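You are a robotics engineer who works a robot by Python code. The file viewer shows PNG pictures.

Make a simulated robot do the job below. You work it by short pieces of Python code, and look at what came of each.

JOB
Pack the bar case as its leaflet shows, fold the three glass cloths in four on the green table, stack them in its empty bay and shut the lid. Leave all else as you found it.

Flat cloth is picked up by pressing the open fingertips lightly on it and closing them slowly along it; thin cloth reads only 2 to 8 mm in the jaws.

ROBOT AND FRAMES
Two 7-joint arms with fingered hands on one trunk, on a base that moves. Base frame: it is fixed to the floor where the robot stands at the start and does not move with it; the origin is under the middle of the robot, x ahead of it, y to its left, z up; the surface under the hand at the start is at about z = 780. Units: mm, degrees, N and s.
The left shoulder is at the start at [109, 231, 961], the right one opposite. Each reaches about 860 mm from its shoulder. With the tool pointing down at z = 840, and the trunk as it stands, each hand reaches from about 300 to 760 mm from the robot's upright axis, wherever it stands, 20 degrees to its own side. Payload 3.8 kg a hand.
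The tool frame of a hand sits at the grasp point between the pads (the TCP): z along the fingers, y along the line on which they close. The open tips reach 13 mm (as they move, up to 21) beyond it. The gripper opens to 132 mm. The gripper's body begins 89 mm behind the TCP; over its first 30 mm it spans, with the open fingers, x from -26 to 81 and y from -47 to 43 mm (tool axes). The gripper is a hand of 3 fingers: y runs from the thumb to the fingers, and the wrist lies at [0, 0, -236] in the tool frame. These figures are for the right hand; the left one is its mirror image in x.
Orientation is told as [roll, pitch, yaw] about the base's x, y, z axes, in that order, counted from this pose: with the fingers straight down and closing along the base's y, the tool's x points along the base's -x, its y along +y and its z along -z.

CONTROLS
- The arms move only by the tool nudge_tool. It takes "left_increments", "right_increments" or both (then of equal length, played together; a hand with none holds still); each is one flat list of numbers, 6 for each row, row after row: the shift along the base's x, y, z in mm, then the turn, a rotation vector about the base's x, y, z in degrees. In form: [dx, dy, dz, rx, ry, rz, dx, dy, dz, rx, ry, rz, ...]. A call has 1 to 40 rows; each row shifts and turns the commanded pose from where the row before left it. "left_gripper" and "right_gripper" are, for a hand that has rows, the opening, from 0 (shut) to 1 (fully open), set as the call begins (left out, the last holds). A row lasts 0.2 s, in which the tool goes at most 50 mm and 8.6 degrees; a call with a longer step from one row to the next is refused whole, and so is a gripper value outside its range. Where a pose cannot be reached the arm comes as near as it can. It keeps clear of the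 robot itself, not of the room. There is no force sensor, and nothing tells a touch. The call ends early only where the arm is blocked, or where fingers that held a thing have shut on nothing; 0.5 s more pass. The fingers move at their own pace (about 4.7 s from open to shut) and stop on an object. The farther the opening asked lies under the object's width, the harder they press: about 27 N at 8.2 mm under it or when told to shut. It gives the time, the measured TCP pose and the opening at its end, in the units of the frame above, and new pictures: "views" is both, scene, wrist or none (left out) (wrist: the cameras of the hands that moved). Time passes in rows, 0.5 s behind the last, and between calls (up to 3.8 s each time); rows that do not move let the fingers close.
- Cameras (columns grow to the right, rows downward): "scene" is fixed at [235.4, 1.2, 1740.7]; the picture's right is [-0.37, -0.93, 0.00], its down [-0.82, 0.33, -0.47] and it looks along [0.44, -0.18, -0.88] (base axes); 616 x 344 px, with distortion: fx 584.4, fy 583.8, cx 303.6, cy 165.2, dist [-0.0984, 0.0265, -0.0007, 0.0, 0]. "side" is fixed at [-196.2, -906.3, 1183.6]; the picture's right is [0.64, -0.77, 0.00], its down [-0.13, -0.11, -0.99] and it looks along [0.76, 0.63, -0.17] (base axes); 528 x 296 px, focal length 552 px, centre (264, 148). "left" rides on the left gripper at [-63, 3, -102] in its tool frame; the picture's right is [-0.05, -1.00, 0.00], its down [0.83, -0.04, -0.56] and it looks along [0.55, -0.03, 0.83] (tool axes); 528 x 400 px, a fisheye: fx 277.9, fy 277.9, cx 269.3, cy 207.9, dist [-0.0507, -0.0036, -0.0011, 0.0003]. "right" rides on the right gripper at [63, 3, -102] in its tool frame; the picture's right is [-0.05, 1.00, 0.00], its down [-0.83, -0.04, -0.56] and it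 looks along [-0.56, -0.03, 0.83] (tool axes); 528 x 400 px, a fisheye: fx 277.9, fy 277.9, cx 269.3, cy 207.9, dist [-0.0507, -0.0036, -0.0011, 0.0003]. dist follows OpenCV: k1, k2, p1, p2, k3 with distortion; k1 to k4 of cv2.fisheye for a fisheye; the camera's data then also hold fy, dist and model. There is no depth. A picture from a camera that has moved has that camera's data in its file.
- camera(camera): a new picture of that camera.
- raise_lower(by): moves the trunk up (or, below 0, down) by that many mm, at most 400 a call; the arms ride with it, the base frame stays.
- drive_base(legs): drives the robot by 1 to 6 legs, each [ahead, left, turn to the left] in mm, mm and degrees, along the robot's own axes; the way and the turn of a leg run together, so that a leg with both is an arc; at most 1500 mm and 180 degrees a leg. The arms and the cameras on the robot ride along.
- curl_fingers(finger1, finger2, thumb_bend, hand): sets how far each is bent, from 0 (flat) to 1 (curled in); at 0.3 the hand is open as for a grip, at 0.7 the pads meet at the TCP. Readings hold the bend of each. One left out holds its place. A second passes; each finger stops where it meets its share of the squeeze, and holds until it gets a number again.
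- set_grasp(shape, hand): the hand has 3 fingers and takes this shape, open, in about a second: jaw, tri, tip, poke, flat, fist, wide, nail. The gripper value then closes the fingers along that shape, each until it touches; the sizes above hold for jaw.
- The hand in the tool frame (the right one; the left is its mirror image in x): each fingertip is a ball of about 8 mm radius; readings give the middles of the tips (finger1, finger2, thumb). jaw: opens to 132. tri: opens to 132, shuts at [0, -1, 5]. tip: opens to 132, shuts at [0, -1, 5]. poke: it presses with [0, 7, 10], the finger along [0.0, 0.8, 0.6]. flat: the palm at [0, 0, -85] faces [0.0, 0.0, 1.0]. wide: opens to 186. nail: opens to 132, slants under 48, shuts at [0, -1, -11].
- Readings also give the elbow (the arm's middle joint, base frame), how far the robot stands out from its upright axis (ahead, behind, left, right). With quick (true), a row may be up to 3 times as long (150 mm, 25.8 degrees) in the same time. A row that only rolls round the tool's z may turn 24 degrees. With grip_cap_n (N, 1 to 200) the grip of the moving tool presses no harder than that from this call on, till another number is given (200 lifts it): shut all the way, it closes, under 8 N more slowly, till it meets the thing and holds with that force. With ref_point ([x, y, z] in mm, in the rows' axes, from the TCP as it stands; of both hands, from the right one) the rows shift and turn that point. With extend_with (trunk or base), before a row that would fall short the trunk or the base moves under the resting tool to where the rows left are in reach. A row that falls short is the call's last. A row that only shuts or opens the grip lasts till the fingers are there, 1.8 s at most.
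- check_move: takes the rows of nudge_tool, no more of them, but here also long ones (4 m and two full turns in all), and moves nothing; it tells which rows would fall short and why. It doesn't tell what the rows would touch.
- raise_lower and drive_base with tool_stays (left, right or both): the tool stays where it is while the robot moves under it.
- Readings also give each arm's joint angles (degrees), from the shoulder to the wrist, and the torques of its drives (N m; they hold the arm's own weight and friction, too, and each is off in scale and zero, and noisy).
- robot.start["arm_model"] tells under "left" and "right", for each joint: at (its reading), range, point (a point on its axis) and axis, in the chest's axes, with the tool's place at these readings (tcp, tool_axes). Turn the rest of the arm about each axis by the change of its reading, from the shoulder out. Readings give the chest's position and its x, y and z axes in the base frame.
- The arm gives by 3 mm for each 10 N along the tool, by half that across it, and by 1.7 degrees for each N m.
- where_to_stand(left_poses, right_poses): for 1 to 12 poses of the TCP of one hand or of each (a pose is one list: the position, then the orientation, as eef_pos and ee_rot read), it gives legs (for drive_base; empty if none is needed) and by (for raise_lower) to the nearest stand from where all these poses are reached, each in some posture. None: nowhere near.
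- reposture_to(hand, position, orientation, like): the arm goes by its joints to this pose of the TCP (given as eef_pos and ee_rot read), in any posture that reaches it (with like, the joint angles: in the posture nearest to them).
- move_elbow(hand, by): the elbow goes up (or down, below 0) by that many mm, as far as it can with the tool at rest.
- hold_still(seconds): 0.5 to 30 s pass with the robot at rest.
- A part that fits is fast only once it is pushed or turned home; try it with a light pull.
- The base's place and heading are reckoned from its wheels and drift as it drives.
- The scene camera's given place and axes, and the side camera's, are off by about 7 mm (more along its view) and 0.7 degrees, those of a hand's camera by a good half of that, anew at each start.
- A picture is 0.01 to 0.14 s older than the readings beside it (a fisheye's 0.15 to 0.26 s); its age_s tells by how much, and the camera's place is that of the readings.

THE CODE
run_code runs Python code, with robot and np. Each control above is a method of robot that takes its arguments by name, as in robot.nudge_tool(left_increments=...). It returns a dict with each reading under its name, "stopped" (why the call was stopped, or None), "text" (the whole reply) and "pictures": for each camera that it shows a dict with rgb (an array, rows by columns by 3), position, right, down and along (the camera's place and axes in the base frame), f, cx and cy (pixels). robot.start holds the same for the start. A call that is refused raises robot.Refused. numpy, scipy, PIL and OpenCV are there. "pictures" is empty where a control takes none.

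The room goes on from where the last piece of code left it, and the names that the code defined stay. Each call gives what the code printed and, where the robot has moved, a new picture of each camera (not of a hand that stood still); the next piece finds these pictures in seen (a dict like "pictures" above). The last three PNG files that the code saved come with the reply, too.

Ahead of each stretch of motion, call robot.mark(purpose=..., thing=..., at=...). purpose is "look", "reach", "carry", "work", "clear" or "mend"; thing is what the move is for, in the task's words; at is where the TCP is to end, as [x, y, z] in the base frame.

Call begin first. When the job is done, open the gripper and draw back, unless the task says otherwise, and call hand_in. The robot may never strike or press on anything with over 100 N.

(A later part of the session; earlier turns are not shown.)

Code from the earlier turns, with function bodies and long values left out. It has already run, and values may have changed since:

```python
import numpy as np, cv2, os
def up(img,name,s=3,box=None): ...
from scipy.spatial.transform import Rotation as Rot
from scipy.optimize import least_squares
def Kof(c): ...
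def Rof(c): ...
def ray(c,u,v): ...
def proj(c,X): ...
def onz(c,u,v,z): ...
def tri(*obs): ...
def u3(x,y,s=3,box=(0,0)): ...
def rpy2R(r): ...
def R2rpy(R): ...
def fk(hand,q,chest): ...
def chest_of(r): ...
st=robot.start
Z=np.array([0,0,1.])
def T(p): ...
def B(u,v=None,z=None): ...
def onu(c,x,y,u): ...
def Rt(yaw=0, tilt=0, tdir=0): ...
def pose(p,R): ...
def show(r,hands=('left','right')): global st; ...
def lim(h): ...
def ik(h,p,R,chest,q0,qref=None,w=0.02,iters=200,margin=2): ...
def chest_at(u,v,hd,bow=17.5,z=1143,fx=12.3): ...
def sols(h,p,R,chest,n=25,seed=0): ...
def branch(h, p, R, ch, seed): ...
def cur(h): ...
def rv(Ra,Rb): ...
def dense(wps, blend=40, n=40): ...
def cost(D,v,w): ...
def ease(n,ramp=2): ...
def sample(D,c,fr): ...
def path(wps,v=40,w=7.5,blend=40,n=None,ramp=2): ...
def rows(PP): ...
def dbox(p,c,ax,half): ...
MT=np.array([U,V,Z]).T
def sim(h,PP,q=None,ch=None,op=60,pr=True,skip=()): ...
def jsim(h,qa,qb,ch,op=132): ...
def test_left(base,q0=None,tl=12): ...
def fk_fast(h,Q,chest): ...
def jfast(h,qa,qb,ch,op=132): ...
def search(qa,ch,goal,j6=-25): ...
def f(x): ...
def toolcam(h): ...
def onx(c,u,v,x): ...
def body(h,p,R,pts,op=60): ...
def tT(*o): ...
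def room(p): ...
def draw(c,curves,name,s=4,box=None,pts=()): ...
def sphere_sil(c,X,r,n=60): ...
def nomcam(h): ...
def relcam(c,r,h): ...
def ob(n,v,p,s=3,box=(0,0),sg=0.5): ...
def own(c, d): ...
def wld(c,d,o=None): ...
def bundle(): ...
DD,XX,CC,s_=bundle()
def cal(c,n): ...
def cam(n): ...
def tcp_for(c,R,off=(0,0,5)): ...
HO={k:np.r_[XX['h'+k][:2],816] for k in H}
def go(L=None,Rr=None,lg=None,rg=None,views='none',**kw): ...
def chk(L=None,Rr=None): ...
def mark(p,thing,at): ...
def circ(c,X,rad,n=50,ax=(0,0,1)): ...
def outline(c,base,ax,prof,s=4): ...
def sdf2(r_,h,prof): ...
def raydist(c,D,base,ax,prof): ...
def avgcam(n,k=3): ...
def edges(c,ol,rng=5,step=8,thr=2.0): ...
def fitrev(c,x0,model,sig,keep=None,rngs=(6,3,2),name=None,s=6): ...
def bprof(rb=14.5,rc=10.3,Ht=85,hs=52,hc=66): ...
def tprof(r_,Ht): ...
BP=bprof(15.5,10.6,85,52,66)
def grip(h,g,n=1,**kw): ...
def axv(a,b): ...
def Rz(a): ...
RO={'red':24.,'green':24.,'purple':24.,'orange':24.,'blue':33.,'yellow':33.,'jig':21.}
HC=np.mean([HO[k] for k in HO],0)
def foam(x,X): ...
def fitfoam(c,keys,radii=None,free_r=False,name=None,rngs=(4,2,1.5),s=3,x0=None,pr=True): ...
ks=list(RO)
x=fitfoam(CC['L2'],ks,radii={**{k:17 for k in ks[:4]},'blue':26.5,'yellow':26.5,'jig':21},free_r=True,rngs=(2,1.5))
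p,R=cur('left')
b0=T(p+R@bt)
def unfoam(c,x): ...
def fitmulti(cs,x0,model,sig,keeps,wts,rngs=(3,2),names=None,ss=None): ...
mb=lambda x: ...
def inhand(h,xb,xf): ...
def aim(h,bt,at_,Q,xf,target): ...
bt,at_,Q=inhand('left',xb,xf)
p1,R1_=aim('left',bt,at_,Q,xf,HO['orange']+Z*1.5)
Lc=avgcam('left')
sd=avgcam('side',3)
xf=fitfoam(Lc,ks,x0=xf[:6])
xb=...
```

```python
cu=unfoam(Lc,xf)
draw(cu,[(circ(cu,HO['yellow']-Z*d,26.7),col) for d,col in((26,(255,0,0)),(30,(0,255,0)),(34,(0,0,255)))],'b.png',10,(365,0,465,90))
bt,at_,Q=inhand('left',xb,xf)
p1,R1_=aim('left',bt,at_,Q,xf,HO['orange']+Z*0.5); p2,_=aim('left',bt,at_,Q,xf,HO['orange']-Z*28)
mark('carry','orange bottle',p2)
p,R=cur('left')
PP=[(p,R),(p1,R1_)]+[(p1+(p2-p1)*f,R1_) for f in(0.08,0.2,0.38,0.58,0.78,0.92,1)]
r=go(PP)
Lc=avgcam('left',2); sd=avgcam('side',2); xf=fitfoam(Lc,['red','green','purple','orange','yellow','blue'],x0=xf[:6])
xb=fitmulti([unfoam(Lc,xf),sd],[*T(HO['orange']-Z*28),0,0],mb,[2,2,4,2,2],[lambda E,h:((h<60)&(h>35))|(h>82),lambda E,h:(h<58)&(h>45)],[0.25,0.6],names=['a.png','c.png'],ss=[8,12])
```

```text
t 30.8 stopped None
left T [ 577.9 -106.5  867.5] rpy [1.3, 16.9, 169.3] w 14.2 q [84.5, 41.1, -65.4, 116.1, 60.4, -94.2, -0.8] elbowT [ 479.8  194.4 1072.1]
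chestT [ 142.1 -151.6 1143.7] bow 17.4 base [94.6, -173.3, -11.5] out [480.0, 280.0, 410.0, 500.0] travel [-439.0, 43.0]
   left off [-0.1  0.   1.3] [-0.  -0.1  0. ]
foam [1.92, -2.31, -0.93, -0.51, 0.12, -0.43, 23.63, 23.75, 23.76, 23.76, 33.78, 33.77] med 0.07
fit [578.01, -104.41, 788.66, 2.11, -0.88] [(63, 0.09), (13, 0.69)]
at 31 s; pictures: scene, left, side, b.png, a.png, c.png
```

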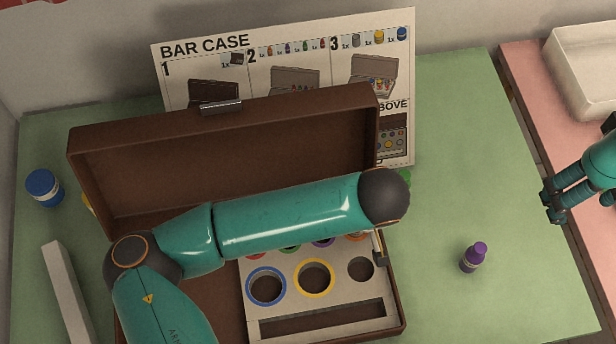

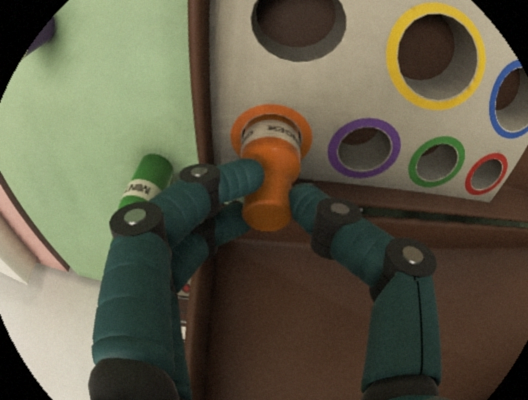

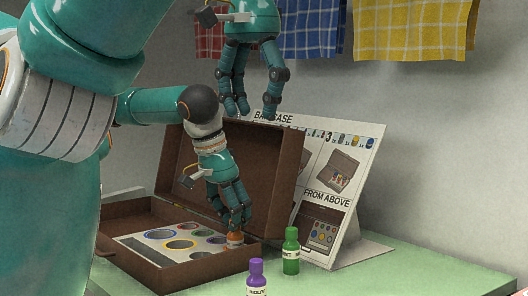

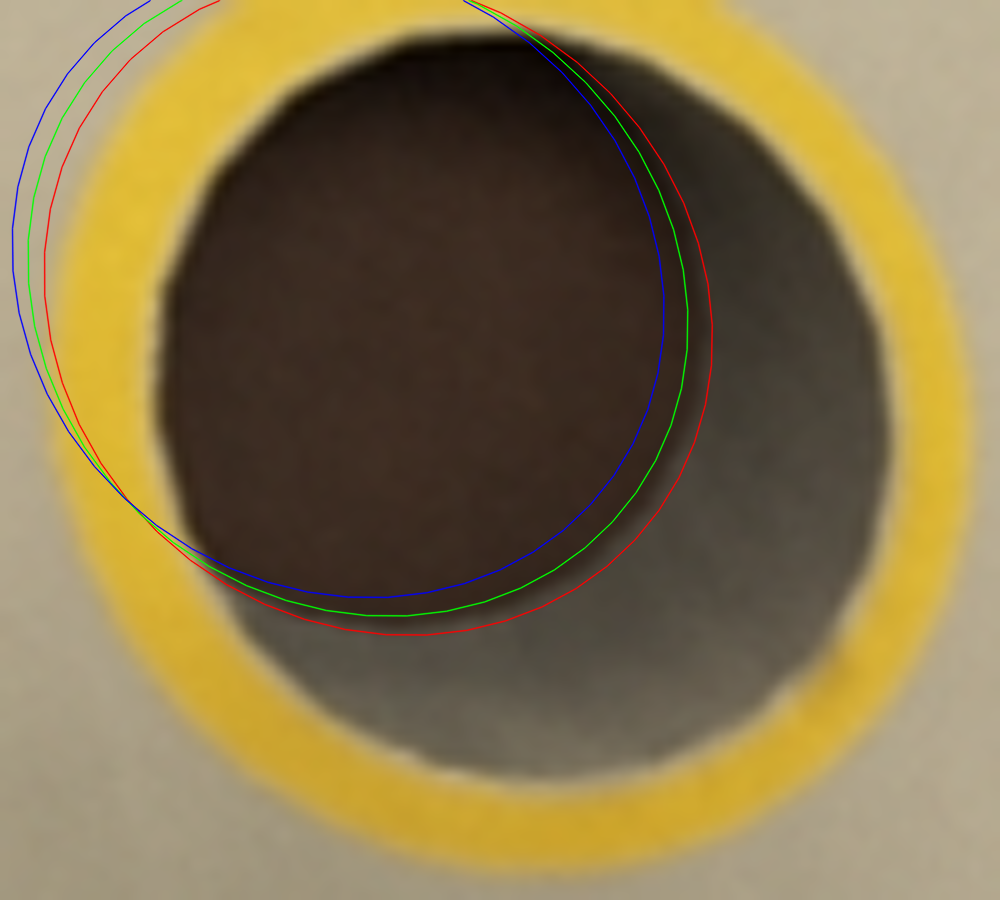

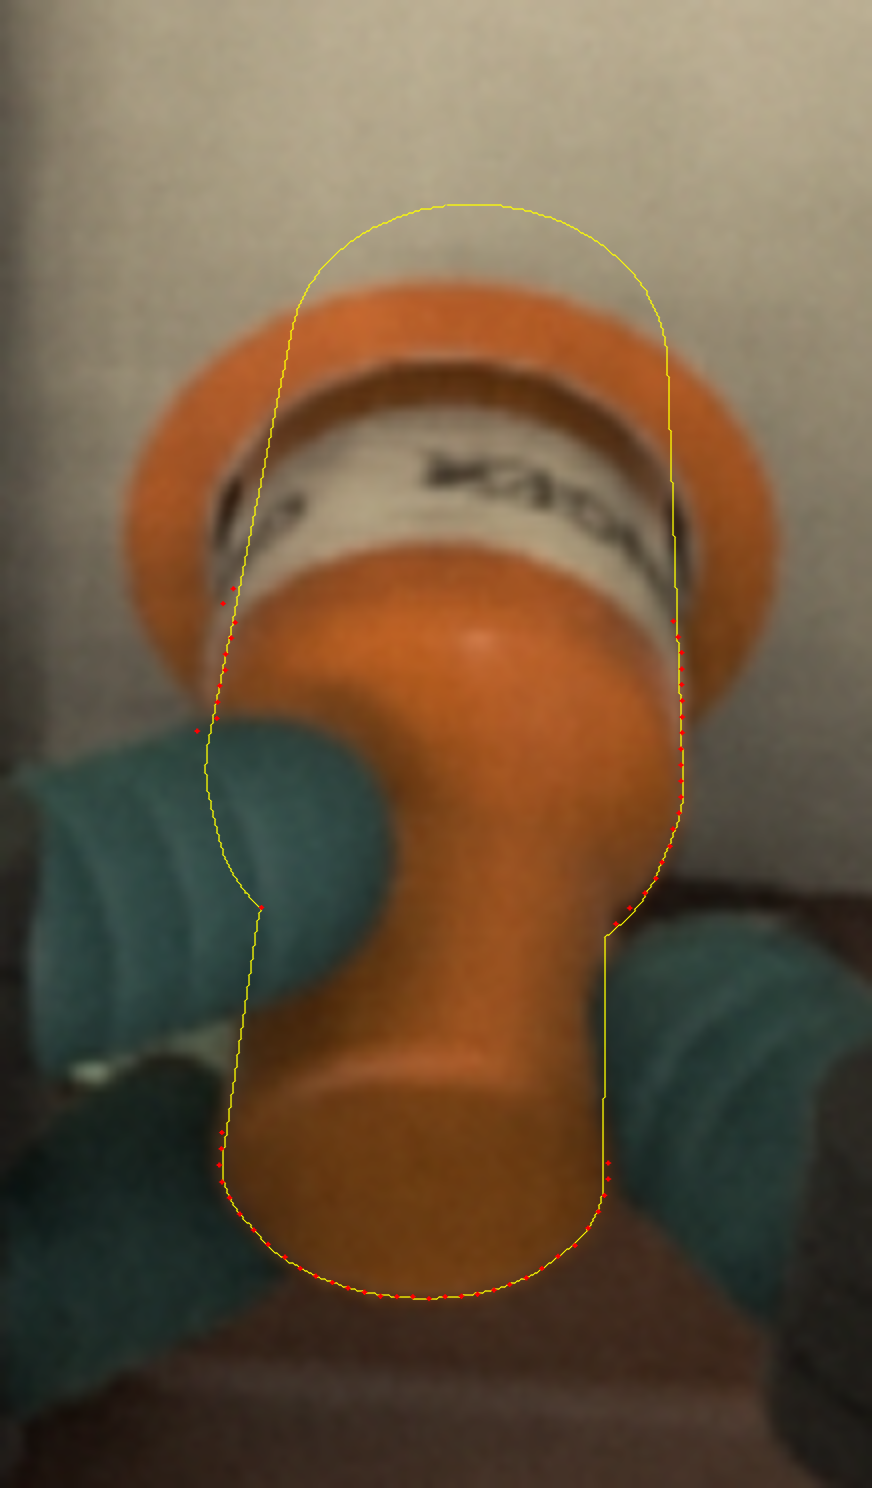

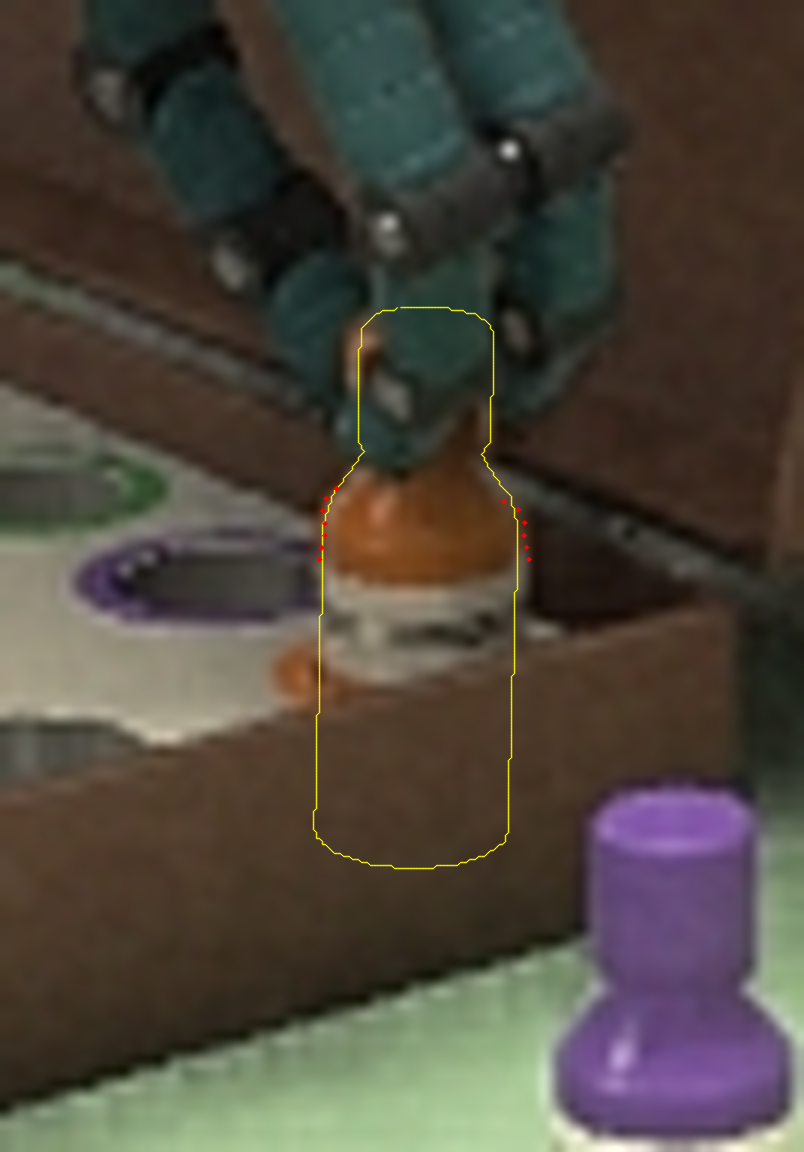

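```python
def clear(h,q,ch,op,skip=('table','case')):
    p,R,pts,_=fk(h,q,ch); S_=body(h,p,R,pts,op); X=np.array([s[0] for s in S_])@MT; rr=np.array([s[1] for s in S_]); o={}
    for k,d in room(X).items():
        if k not in skip: d=d-rr; o[k]=(round(float(d.min())),S_[d.argmin()][2])
    return o
def best_post(h,p,R,ch,seed,op):
    o=branch(h,p,R,ch,seed); lo,hi=lim(h); b=None
    for q,el in o[::2]:
        c=clear(h,q,ch,op); m=min(v[0] for v in c.values())
        if b is None or m>b[0]: b=(m,q.round(0),el.round(0),{k:v for k,v in c.items() if v[0]<45})
    return b
for base in[(170,-73,0),(210,-73,0)]:
  ch=chest_at(*base); print(base)
  for tl,td in[(0,0),(20,-45),(30,-45),(30,-30),(40,-30),(40,-45),(25,-70)]:
    for side in(180,0):
        R=Rt(side+td,tl,td); b=best_post('left',tcp_for(B(819,295,857),R,(0,2,5)),R,ch,[70,60,-30,50,60,-70,-130 if side else 50],40)
        print(' red',tl,td,side,b)
  for tl,td in[(10,-90),(15,-90),(20,-90),(20,-70),(25,-60)]:
    for side in(180,0):
        R=Rt(side+td,tl,td); b=best_post('left',tcp_for(B(716,322,830),R,(0,1,5)),R,ch,[70,60,-30,50,60,-70,-160 if side else 10],70)
        print(' yellow',tl,td,side,b)
```

```text
(170, -73, 0)
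 red 0 0 180 (15, array([  98.,   16.,   90.,   35.,  -71.,  -91., -120.]), array([ 547.,  172., 1103.]), {'lid': (15, 'cam'), 'rail': (21, 'fore')})
 red 0 0 0 (21, array([100.,  16.,  98.,  36., -79., -88.,  59.]), array([ 549.,  166., 1112.]), {'lid': (21, 'fore'), 'rail': (21, 'fore')})
 red 20 -45 180 (18, array([  71.,   57.,  -35.,   57.,   80.,  -79., -128.]), array([ 464.,  369., 1067.]), {'lid': (18, 'wrist')})
 red 20 -45 0 (14, array([ 67.,  53., -23.,  58.,  70., -85.,  52.]), array([ 463.,  359., 1043.]), {'lid': (14, 'wrist')})
 red 30 -45 180 (24, array([  61.,   54.,  -17.,   62.,   76.,  -78., -131.]), array([ 439.,  378., 1026.]), {'lid': (24, 'wrist')})
 red 30 -45 0 (20, array([ 60.,  55., -17.,  64.,  76., -78.,  50.]), array([ 436.,  379., 1025.]), {'lid': (20, 'wrist')})
 red 30 -30 180 (1, array([  56.,   56.,  -17.,   72.,   69.,  -74., -109.]), array([ 422.,  388., 1016.]), {'lid': (1, 'wrist')})
 red 30 -30 0 (-3, array([ 56.,  56., -17.,  73.,  68., -74.,  71.]), array([ 421.,  389., 1015.]), {'lid': (-3, 'wrist')})
 red 40 -30 180 (5, array([  48.,   57.,  -12.,   78.,   72.,  -64., -112.]), array([391., 402., 998.]), {'lid': (5, 'palm')})
 red 40 -30 0 (1, array([ 48.,  57., -12.,  79.,  72., -64.,  69.]), array([390., 403., 997.]), {'lid': (1, 'palm')})
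 red 40 -45 180 (25, array([  54.,   55.,  -12.,   65.,   82.,  -71., -136.]), array([ 414.,  390., 1007.]), {'lid': (25, 'palm')})
 red 40 -45 0 (21, array([ 53.,  55., -12.,  66.,  82., -71.,  45.]), array([ 411.,  391., 1006.]), {'lid': (21, 'palm')})
 red 25 -70 180 (39, array([  88.,   58.,  -76.,   36.,  122.,  -74., -169.]), array([ 494.,  344., 1122.]), {'lid': (39, 'fore')})
 red 25 -70 0 (45, array([  96.,   59., -102.,   39.,  143.,  -68.,    7.]), array([ 496.,  343., 1150.]), {})
 yellow 10 -90 180 (-5, array([  59.,   60.,  -25.,   71.,   76.,  -96., -167.]), array([ 422.,  400., 1039.]), {'lid': (-5, 'palm')})
 yellow 10 -90 0 (-14, array([ 58.,  60., -24.,  72.,  75., -96.,  13.]), array([ 420.,  400., 1036.]), {'lid': (-14, 'cam')})
 yellow 15 -90 180 (-3, array([  60.,   64.,  -31.,   68.,   85.,  -91., -170.]), array([ 419.,  408., 1054.]), {'lwall': (40, 'upper'), 'lid': (-3, 'fing')})
 yellow 15 -90 0 (-15, array([ 57.,  60., -22.,  69.,  78., -96.,  10.]), array([ 418.,  401., 1034.]), {'lid': (-15, 'cam')})
 yellow 20 -90 180 None
 yellow 20 -90 0 (-16, array([ 57.,  59., -20.,  65.,  82., -96.,   7.]), array([ 417.,  400., 1031.]), {'lid': (-16, 'cam')})
 yellow 20 -70 180 (-12, array([  50.,   62.,  -17.,   74.,   81.,  -89., -151.]), array([ 392.,  416., 1024.]), {'lwall': (32, 'upper'), 'lid': (-12, 'fing')})
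 yellow 20 -70 0 (-8, array([ 50.,  61., -15.,  75.,  80., -90.,  30.]), array([ 390.,  415., 1021.]), {'lwall': (33, 'upper'), 'lid': (-8, 'cam')})
 yellow 25 -60 180 (-17, array([  44.,   62.,  -12.,   78.,   83.,  -84., -142.]), array([ 369.,  426., 1015.]), {'lwall': (22, 'upper'), 'lid': (-17, 'fing')})
 yellow 25 -60 0 (-9, array([ 44.,  62., -11.,  79.,  82., -84.,  39.]), array([ 368.,  425., 1011.]), {'lwall': (23, 'upper'), 'lid': (-9, 'fing')})
(210, -73, 0)
 red 0 0 180 (15, array([ 82.,  58., -56.,  58.,  81., -90., -74.]), array([ 525.,  353., 1105.]), {'lid': (15, 'cam'), 'rail': (21, 'fore')})
 red 0 0 0 (21, array([ 86.,  59., -64.,  59.,  87., -86., 108.]), array([ 527.,  354., 1120.]), {'lid': (23, 'fore'), 'rail': (21, 'fore')})
 red 20 -45 180 (18, array([  59.,   58.,  -21.,   71.,   73.,  -86., -122.]), array([ 469.,  390., 1033.]), {'lid': (18, 'wrist')})
 red 20 -45 0 (14, array([ 59.,  58., -20.,  73.,  73., -86.,  59.]), array([ 467.,  391., 1032.]), {'lid': (14, 'wrist')})
 red 30 -45 180 (24, array([  52.,   59.,  -15.,   75.,   78.,  -77., -125.]), array([ 441.,  406., 1018.]), {'lwall': (42, 'upper'), 'lid': (24, 'wrist')})
 red 30 -45 0 (20, array([ 51.,  59., -15.,  77.,  78., -77.,  56.]), array([ 439.,  408., 1017.]), {'lwall': (40, 'upper'), 'lid': (20, 'wrist')})
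 red 30 -30 180 (1, array([  48.,   60.,  -15.,   84.,   70.,  -74., -104.]), array([ 427.,  414., 1013.]), {'lwall': (34, 'upper'), 'lid': (1, 'wrist')})
 red 30 -30 0 (-3, array([ 48.,  60., -15.,  85.,  70., -74.,  77.]), array([ 426.,  414., 1012.]), {'lwall': (34, 'upper'), 'lid': (-3, 'wrist')})
 red 40 -30 180 (5, array([  40.,   61.,  -10.,   88.,   73.,  -63., -107.]), array([394., 425., 997.]), {'lwall': (23, 'upper'), 'lid': (5, 'palm')})
 red 40 -30 0 (1, array([ 40.,  61., -10.,  89.,  72., -63.,  74.]), array([393., 426., 997.]), {'lwall': (22, 'upper'), 'lid': (1, 'palm')})
 red 40 -45 180 (25, array([  45.,   59.,   -9.,   77.,   84.,  -69., -131.]), array([ 415.,  416., 1001.]), {'lwall': (32, 'upper'), 'lid': (25, 'palm')})
 red 40 -45 0 (21, array([ 44.,  59.,  -9.,  78.,  84., -69.,  50.]), array([ 412.,  417., 1001.]), {'lwall': (31, 'upper'), 'lid': (21, 'palm')})
 red 25 -70 180 (47, array([  70.,   63.,  -42.,   57.,   98.,  -80., -156.]), array([ 487.,  392., 1081.]), {})
 red 25 -70 0 (45, array([ 67.,  61., -33.,  59.,  92., -83.,  25.]), array([ 483.,  390., 1064.]), {})
 yellow 10 -90 180 (-5, array([  51.,   65.,  -22.,   83.,   79.,  -95., -162.]), array([ 426.,  426., 1038.]), {'lwall': (22, 'upper'), 'lid': (-5, 'palm')})
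 yellow 10 -90 0 (-14, array([ 50.,  65., -21.,  84.,  79., -95.,  19.]), array([ 424.,  426., 1036.]), {'lwall': (22, 'upper'), 'lid': (-14, 'cam')})
 yellow 15 -90 180 (-3, array([  49.,   65.,  -20.,   80.,   83.,  -94., -165.]), array([ 422.,  427., 1035.]), {'lwall': (21, 'upper'), 'lid': (-3, 'fing')})
 yellow 15 -90 0 (-15, array([ 49.,  65., -19.,  81.,  82., -94.,  15.]), array([ 420.,  427., 1033.]), {'lwall': (21, 'upper'), 'lid': (-15, 'cam')})
 yellow 20 -90 180 (-2, array([  48.,   65.,  -18.,   77.,   86.,  -94., -169.]), array([ 420.,  427., 1031.]), {'lwall': (21, 'upper'), 'lid': (-2, 'fing')})
 yellow 20 -90 0 (-16, array([ 48.,  64., -17.,  77.,  86., -94.,  12.]), array([ 418.,  427., 1029.]), {'lwall': (21, 'upper'), 'lid': (-16, 'cam')})
 yellow 20 -70 180 (-12, array([  42.,   66.,  -14.,   85.,   84.,  -87., -146.]), array([ 394.,  439., 1026.]), {'lwall': (9, 'upper'), 'lid': (-12, 'fing')})
 yellow 20 -70 0 (-8, array([ 41.,  66., -12.,  86.,  84., -88.,  34.]), array([ 392.,  439., 1023.]), {'lwall': (9, 'upper'), 'lid': (-8, 'cam')})
 yellow 25 -60 180 (-17, array([  35.,   67.,   -9.,   88.,   86.,  -81., -138.]), array([ 370.,  447., 1020.]), {'lwall': (1, 'upper'), 'lid': (-17, 'fing')})
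 yellow 25 -60 0 (-9, array([ 35.,  66.,  -8.,  89.,  85., -82.,  42.]), array([ 369.,  446., 1016.]), {'lwall': (2, 'upper'), 'lid': (-9, 'fing')})
at 31 s; pictures: none, as the robot has not moved
```

```python
mark('clear','orange bottle',B(560,290,950))
r=grip('left',0.32)
p,R=cur('left')
PP=path([(p,R),(p+B(-8,0,55),R,30),(B(560,290,950),Rt(175,22,-5))])
q=sim('left',PP,op=42); t=chk(PP)
if 'every row is in reach' in t: r=go(PP); print(q)
ch=chest_of(st); qa=np.array(st['right_joint angles'])
Rp=Rt(30); qq,e,pts=ik('right',B(489.7,-285.7,925),Rp,ch,[90,61,-60,128,-87,95,147],qref=[90,61,-60,128,-87,95,147])
o=jsim('right',qa,qq,ch,50); print(qq,e,o[:3]); print(o[3][::3])
```

```text
t 32.1 stopped None
left T [ 577.4 -106.5  865.8] rpy [1.3, 16.9, 169.3] w 42.9 q [84.3, 41.1, -65.5, 116.1, 60.2, -94.1, -0.8] elbowT [ 479.9  194.6 1071. ]
chestT [ 142.4 -151.7 1143.6] bow 17.4 base [94.6, -173.3, -11.5] out [480.0, 280.0, 410.0, 500.0] travel [-439.0, 43.0]
  tips [[-12.4, 28.9, 4.7], [12.1, 29.7, 5.0], [-0.8, -30.2, 3.9]]
left 14 rows err 0.0 q [ 58. 116. -52. 120.  96. -50. -66.] elb [ 202.  388. 1262.] margin [ 83.  31.  83.  11.  68.  17. 106.] dq 9 {'case': (29, 'fing', 1), 'lid': (36, 'fing', 1)}
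every row is in reach
left fingertips at the last pose, as now bent (base frame): [[590.0, 148.0, 941.0], [611.0, 141.0, 950.0], [617.0, 201.0, 946.0]]
t 35.2 stopped None
left T [560.  290.7 950. ] rpy [0.0, 22.0, 163.6] w 43.2 q [56.7, 116.0, -51.1, 120.2, 96.4, -49.5, -65.9] elbowT [ 202.7  388.2 1263.1]
chestT [ 142.2 -151.5 1143.9] bow 17.3 base [94.6, -173.3, -11.5] out [460.0, 280.0, 610.0, 500.0] travel [-439.0, 43.0]
   left off [-0.   0.7  0. ] [0.  0.  0.1]
[ 58.3 115.9 -52.4 120.3  96.3 -49.7 -66. ]
[ 88.4  61.2 -61.1 129.4 -89.4  94.1 147.6] 0.016003404440209153 (np.float64(145.26849714497462), np.float64(0.0), {'lwall': (723, 'fing', np.float64(1.0)), 'bwall': (395, 'fore', np.float64(0.83)), 'table': (132, 'fing', np.float64(1.0)), 'case': (125, 'fing', np.float64(1.0)), 'lid': (178, 'fing', np.float64(1.0)), 'leaf': (228, 'fing', np.float64(1.0)), 'rail': (277, 'fore', np.float64(0.83))})
[[ 448.6 -334.2 1109.7]
 [ 464.9 -389.  1115.8]
 [ 473.1 -432.3 1108.1]
 [ 478.5 -459.  1087.6]
 [ 484.2 -466.5 1058.6]
 [ 490.8 -455.  1026.5]
 [ 496.8 -427.6  996.1]
 [ 500.  -389.6  970.1]
 [ 498.9 -347.6  949.5]
 [ 493.9 -308.   933.6]]
at 35 s; pictures: scene, left, side
```

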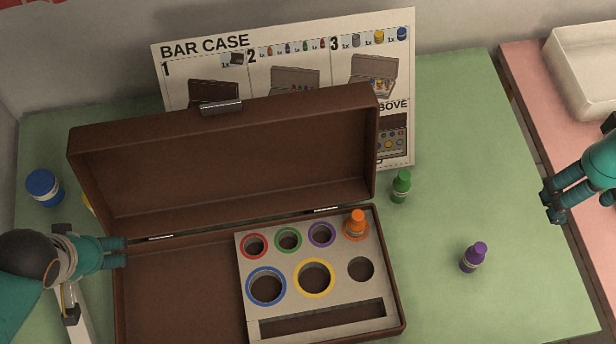

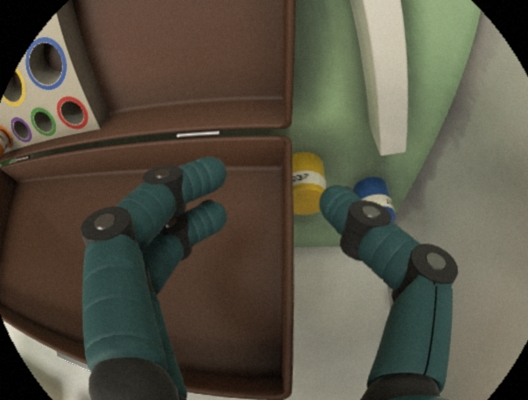

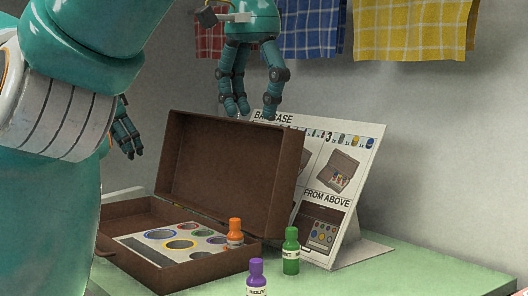

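```python
def repost(h,p,R,like):
    try:
        r=robot.reposture_to(hand=h,position=[float(a) for a in p],orientation=[float(a) for a in R2rpy(R)],like=[float(a) for a in like]); show(r,[h]); return r
    except robot.Refused as e: print('refused',e)
mark('reach','purple bottle',B(489.7,-285.7,862))
r=repost('right',B(489.7,-285.7,925),Rp,qq)
Rc=avgcam('right',2)
mv=lambda x:(B(x[0],x[1],781.7),Z,BP)
xp=fitrev(Rc,[489.7,-285.7],mv,[5,5],name='a.png',s=6)
```

```text
t 39.1 stopped None
right T [ 490.  -285.4  924.4] rpy [0.0, 0.1, 18.4] w 49.8 q [87.4, 60.7, -59.9, 129.3, -89.7, 95.0, 147.7] elbowT [ 448.7 -580.2 1135.1]
chestT [ 142.2 -151.7 1143.8] bow 17.4 base [94.6, -173.3, -11.5] out [460.0, 280.0, 610.0, 500.0] travel [-439.0, 43.0]
fit [494.52, -284.85] n 81 med 0.39
at 39 s; pictures: scene, right, side, a.png
```

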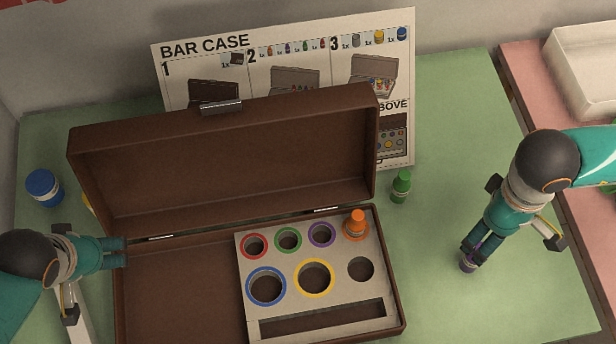

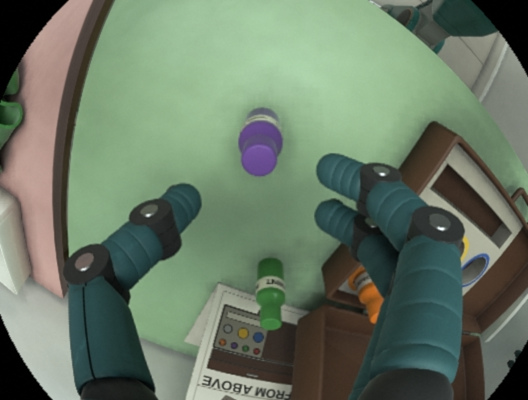

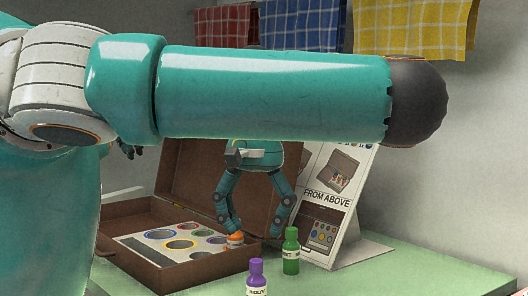

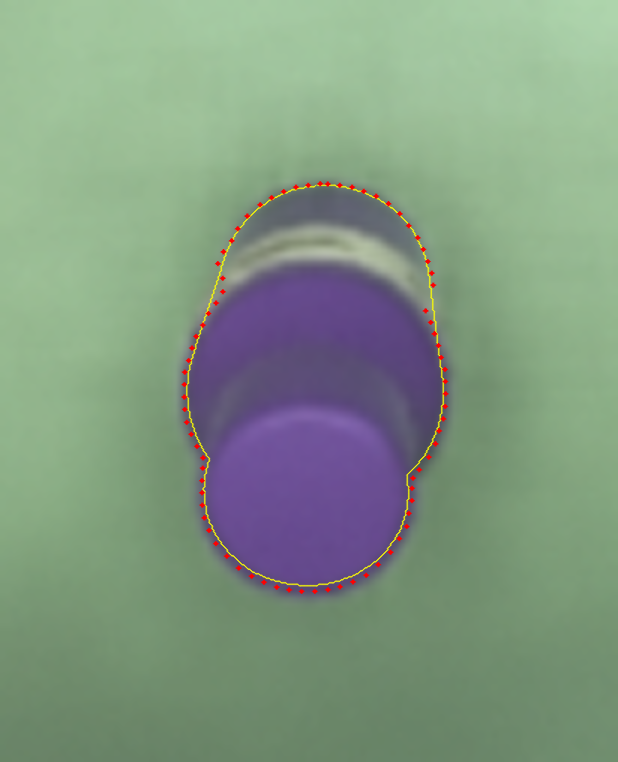

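```python
m3=lambda x:(B(*x[:3]),Z,BP)
xp=fitrev(Rc,[494,-285,782],m3,[5,5,6],name='a.png',s=6)
xg=fitrev(Rc,[642,-200,782],m3,[5,5,6])
def tipsw(h): p,R=cur(h); return [p+R@np.array(t) for t in st[h+'_fingertips']]
sd=avgcam('side',3); sc=avgcam('scene',3)
draw(sd,[sphere_sil(sd,t,8) for t in tipsw('right')]+[outline(sd,B(489.7,-285.7,781.7),Z,BP)],'b.png',10,(200,190,310,296))
draw(Rc,[sphere_sil(Rc,t,8) for t in tipsw('right')],'c.png',5,(130,130,420,290))
```

```text
fit [493.24, -285.34, 786.91] n 82 med 0.08
fit [642.13, -201.04, 787.01] n 86 med 0.18
at 39 s; pictures: a.png, b.png, c.png
```

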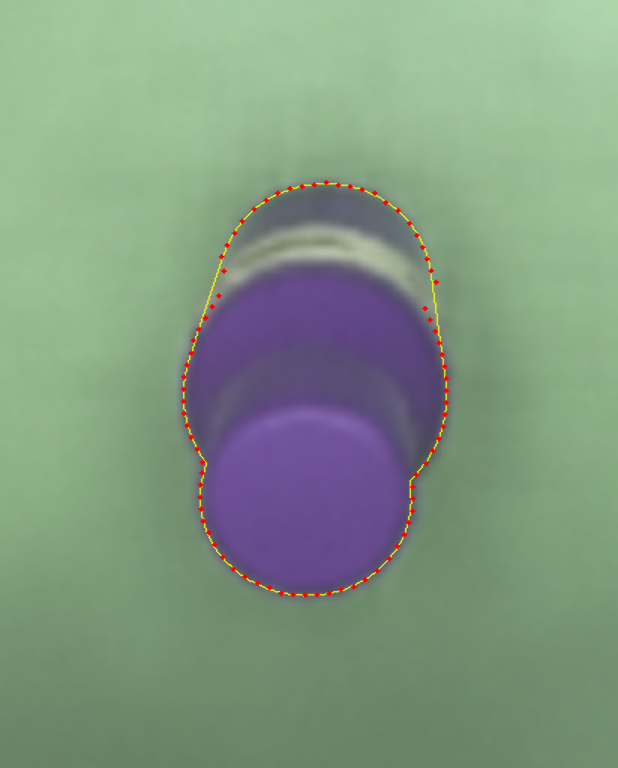

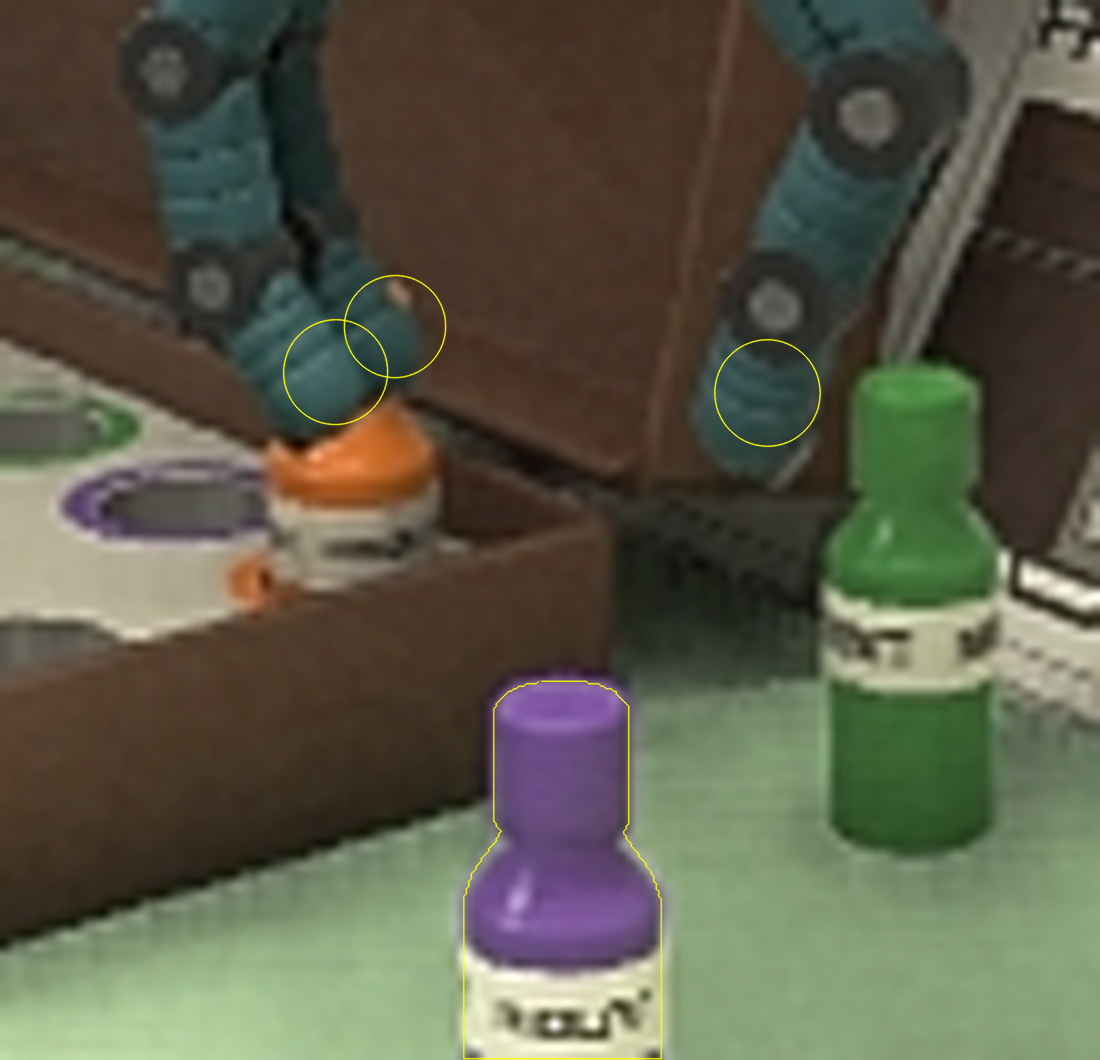

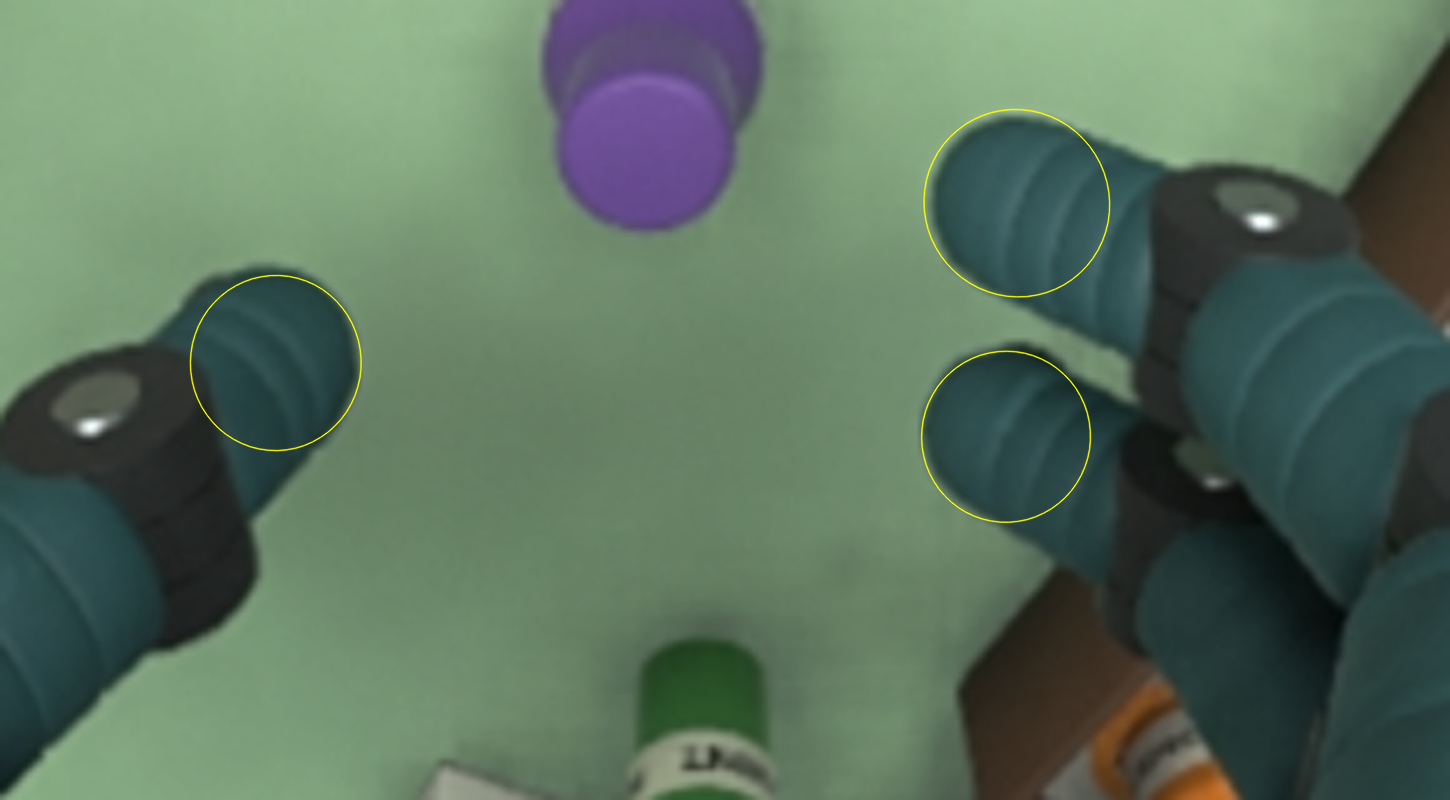

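```python
R=cur('right')[1]; Rg=Rt(30)
pg=tcp_for(B(493.2,-285.3,786.5+75.3),Rg,(0,1.2,5))
mark('reach','purple bottle',pg)
r=go(None,path([cur('right'),(pg+B(0,0,25),Rg,10),(pg,Rg)],v=20,ramp=1),rg=0.3)
Rc=avgcam('right',2); xp=fitrev(Rc,[493.2,-285.3,786.5],m3,[3,3,3],name='a.png',s=6)
p,R=cur('right'); off=R.T@(B(*xp)+Z*75.3-p); print('cap in tool',off)
if np.abs(off-[0,1.2,5]).max()<3:
    r=grip('right',0.0,grip_cap_n=12)
    p,R=cur('right'); bt=R.T@(B(*xp)-p)
    Rh=R; ph=HO['purple']+B(3,0,4.5+6)-Rh@bt
    PP=path([(p,R),(p+B(0,0,75),R,35),(ph+B(-70,-25,35),Rh,50),(ph+B(-5,0,25),Rh,20),(ph,Rh)],v=35)
    q=sim('right',PP,op=16); t=chk(None,PP)
    if 'every row is in reach' in t and 8<st['right_grip_width']<24:
        mark('carry','purple bottle',ph); r=go(None,PP); print(q)
```

```text
t 40.3 stopped None
right T [ 493.6 -285.9  867.2] rpy [0.0, 0.0, 18.3] w 39.3 q [81.3, 58.8, -64.2, 127.8, -98.8, 91.3, 146.1] elbowT [ 443.8 -581.2 1101.1]
chestT [ 142.2 -151.6 1143.8] bow 17.3 base [94.6, -173.3, -11.5] out [460.0, 280.0, 610.0, 490.0] travel [-439.0, 43.0]
   right off [-0.2  0.4  0.4] [ 0.   0.  -0.2]
fit [493.95, -285.8, 786.89] n 128 med 0.08
cap in tool [-0.4 -0.1  5. ]
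t 42.0 stopped None
right T [ 493.7 -286.1  867.2] rpy [0.1, 0.0, 18.3] w 10.9 q [81.3, 58.9, -64.2, 127.8, -98.8, 91.3, 146.1] elbowT [ 443.8 -581.2 1101.1]
chestT [ 142.3 -151.6 1143.8] bow 17.4 base [94.6, -173.3, -11.5] out [460.0, 280.0, 610.0, 490.0] travel [-439.0, 43.0]
  tips [[12.5, 12.1, 4.7], [-12.2, 14.2, 6.2], [0.9, -16.4, 4.0]]
right 13 rows err 0.0 q [103.  18. -69.  78. -96.  93. 141.] elb [ 508. -337. 1128.] margin [66. 41. 78. 15. 67. 17. 16.] dq 9 {'lid': (34, 'fing', 13)}
every row is in reach
right fingertips at the last pose, as now bent (base frame): [[546.0, -156.0, 902.0], [568.0, -146.0, 901.0], [566.0, -179.0, 903.0]]
t 45.0 stopped None
right T [583.1 -48.6 906.5] rpy [0.2, 0.0, 18.8] w 11.9 q [102.4, 17.9, -68.8, 78.1, -96.0, 93.3, 140.7] elbowT [ 507.7 -338.6 1128.1]
chestT [ 142.3 -151.4 1144.2] bow 17.3 base [94.6, -173.3, -11.5] out [500.0, 280.0, 610.0, 310.0] travel [-439.0, 43.0]
   right off [ 0.5 -0.8 -0.3] [0.1 0.  0.5]
[102.6  17.6 -68.7  77.9 -96.   93.5 141.3]
at 45 s; pictures: scene, right, side, a.png
```

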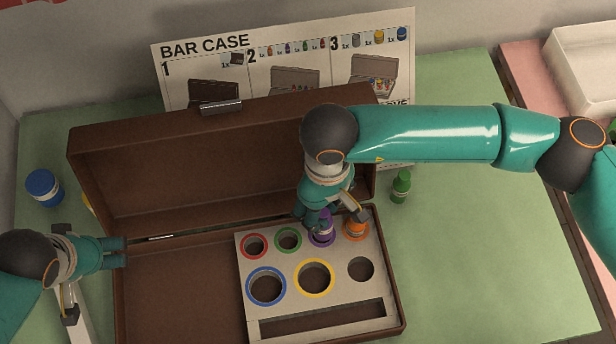

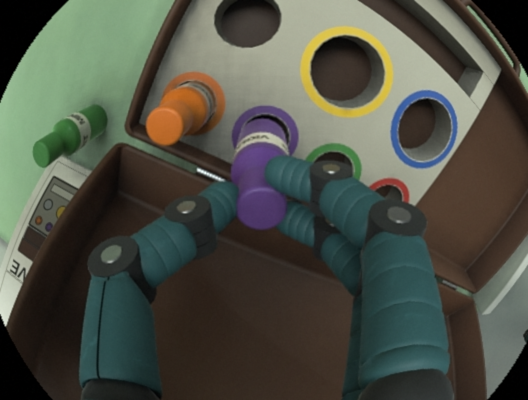

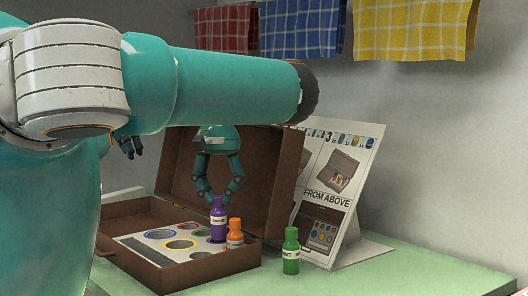

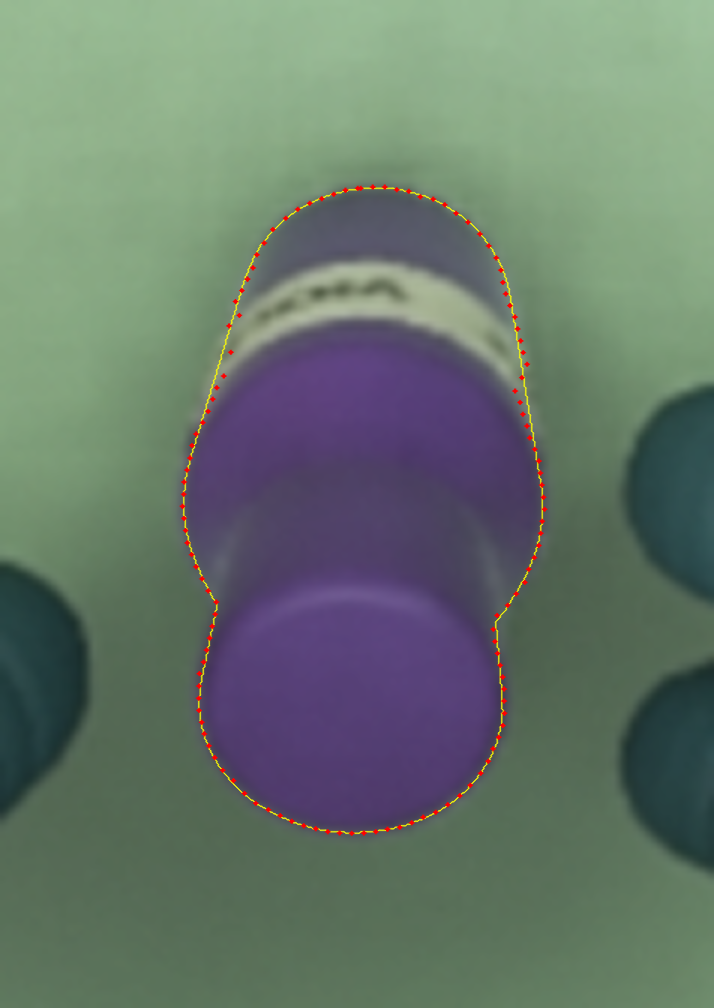

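```python
Rc=avgcam('right'); sd=avgcam('side',3)
xf=fitfoam(Rc,['jig','yellow','blue','purple','orange'],x0=[3,0,4,0,0,0],name='b.png',rngs=(5,3,1.5))
xb=fitmulti([unfoam(Rc,xf),sd],[*T(HO['purple']+Z*6),0,0],mb,[5,5,2,3,3],[lambda E,h:(h<58)|(h>82),lambda E,h:(h<64)&(h>3)],[0.25,0.6],names=['a.png','c.png'],ss=[8,12],rngs=(4,2,2))
print('hole',T(HO['purple']), 'expected',T(unfoam({**Rc,'position':cur('right')[0]+cur('right')[1]@bt},xf)['position']))
```

```text
foam [2.11, 0.91, 1.38, -0.2, 0.35, -0.08, 21.96, 33.89, 33.77, 23.76, 23.77] med 0.07
fit [579.33, -49.77, 825.18, 1.12, 1.72] [(110, 0.11), (55, 0.93)]
hole [579.9 -47.5 816. ] expected [581.3 -48.9 825. ]
at 45 s; pictures: b.png, a.png, c.png
```

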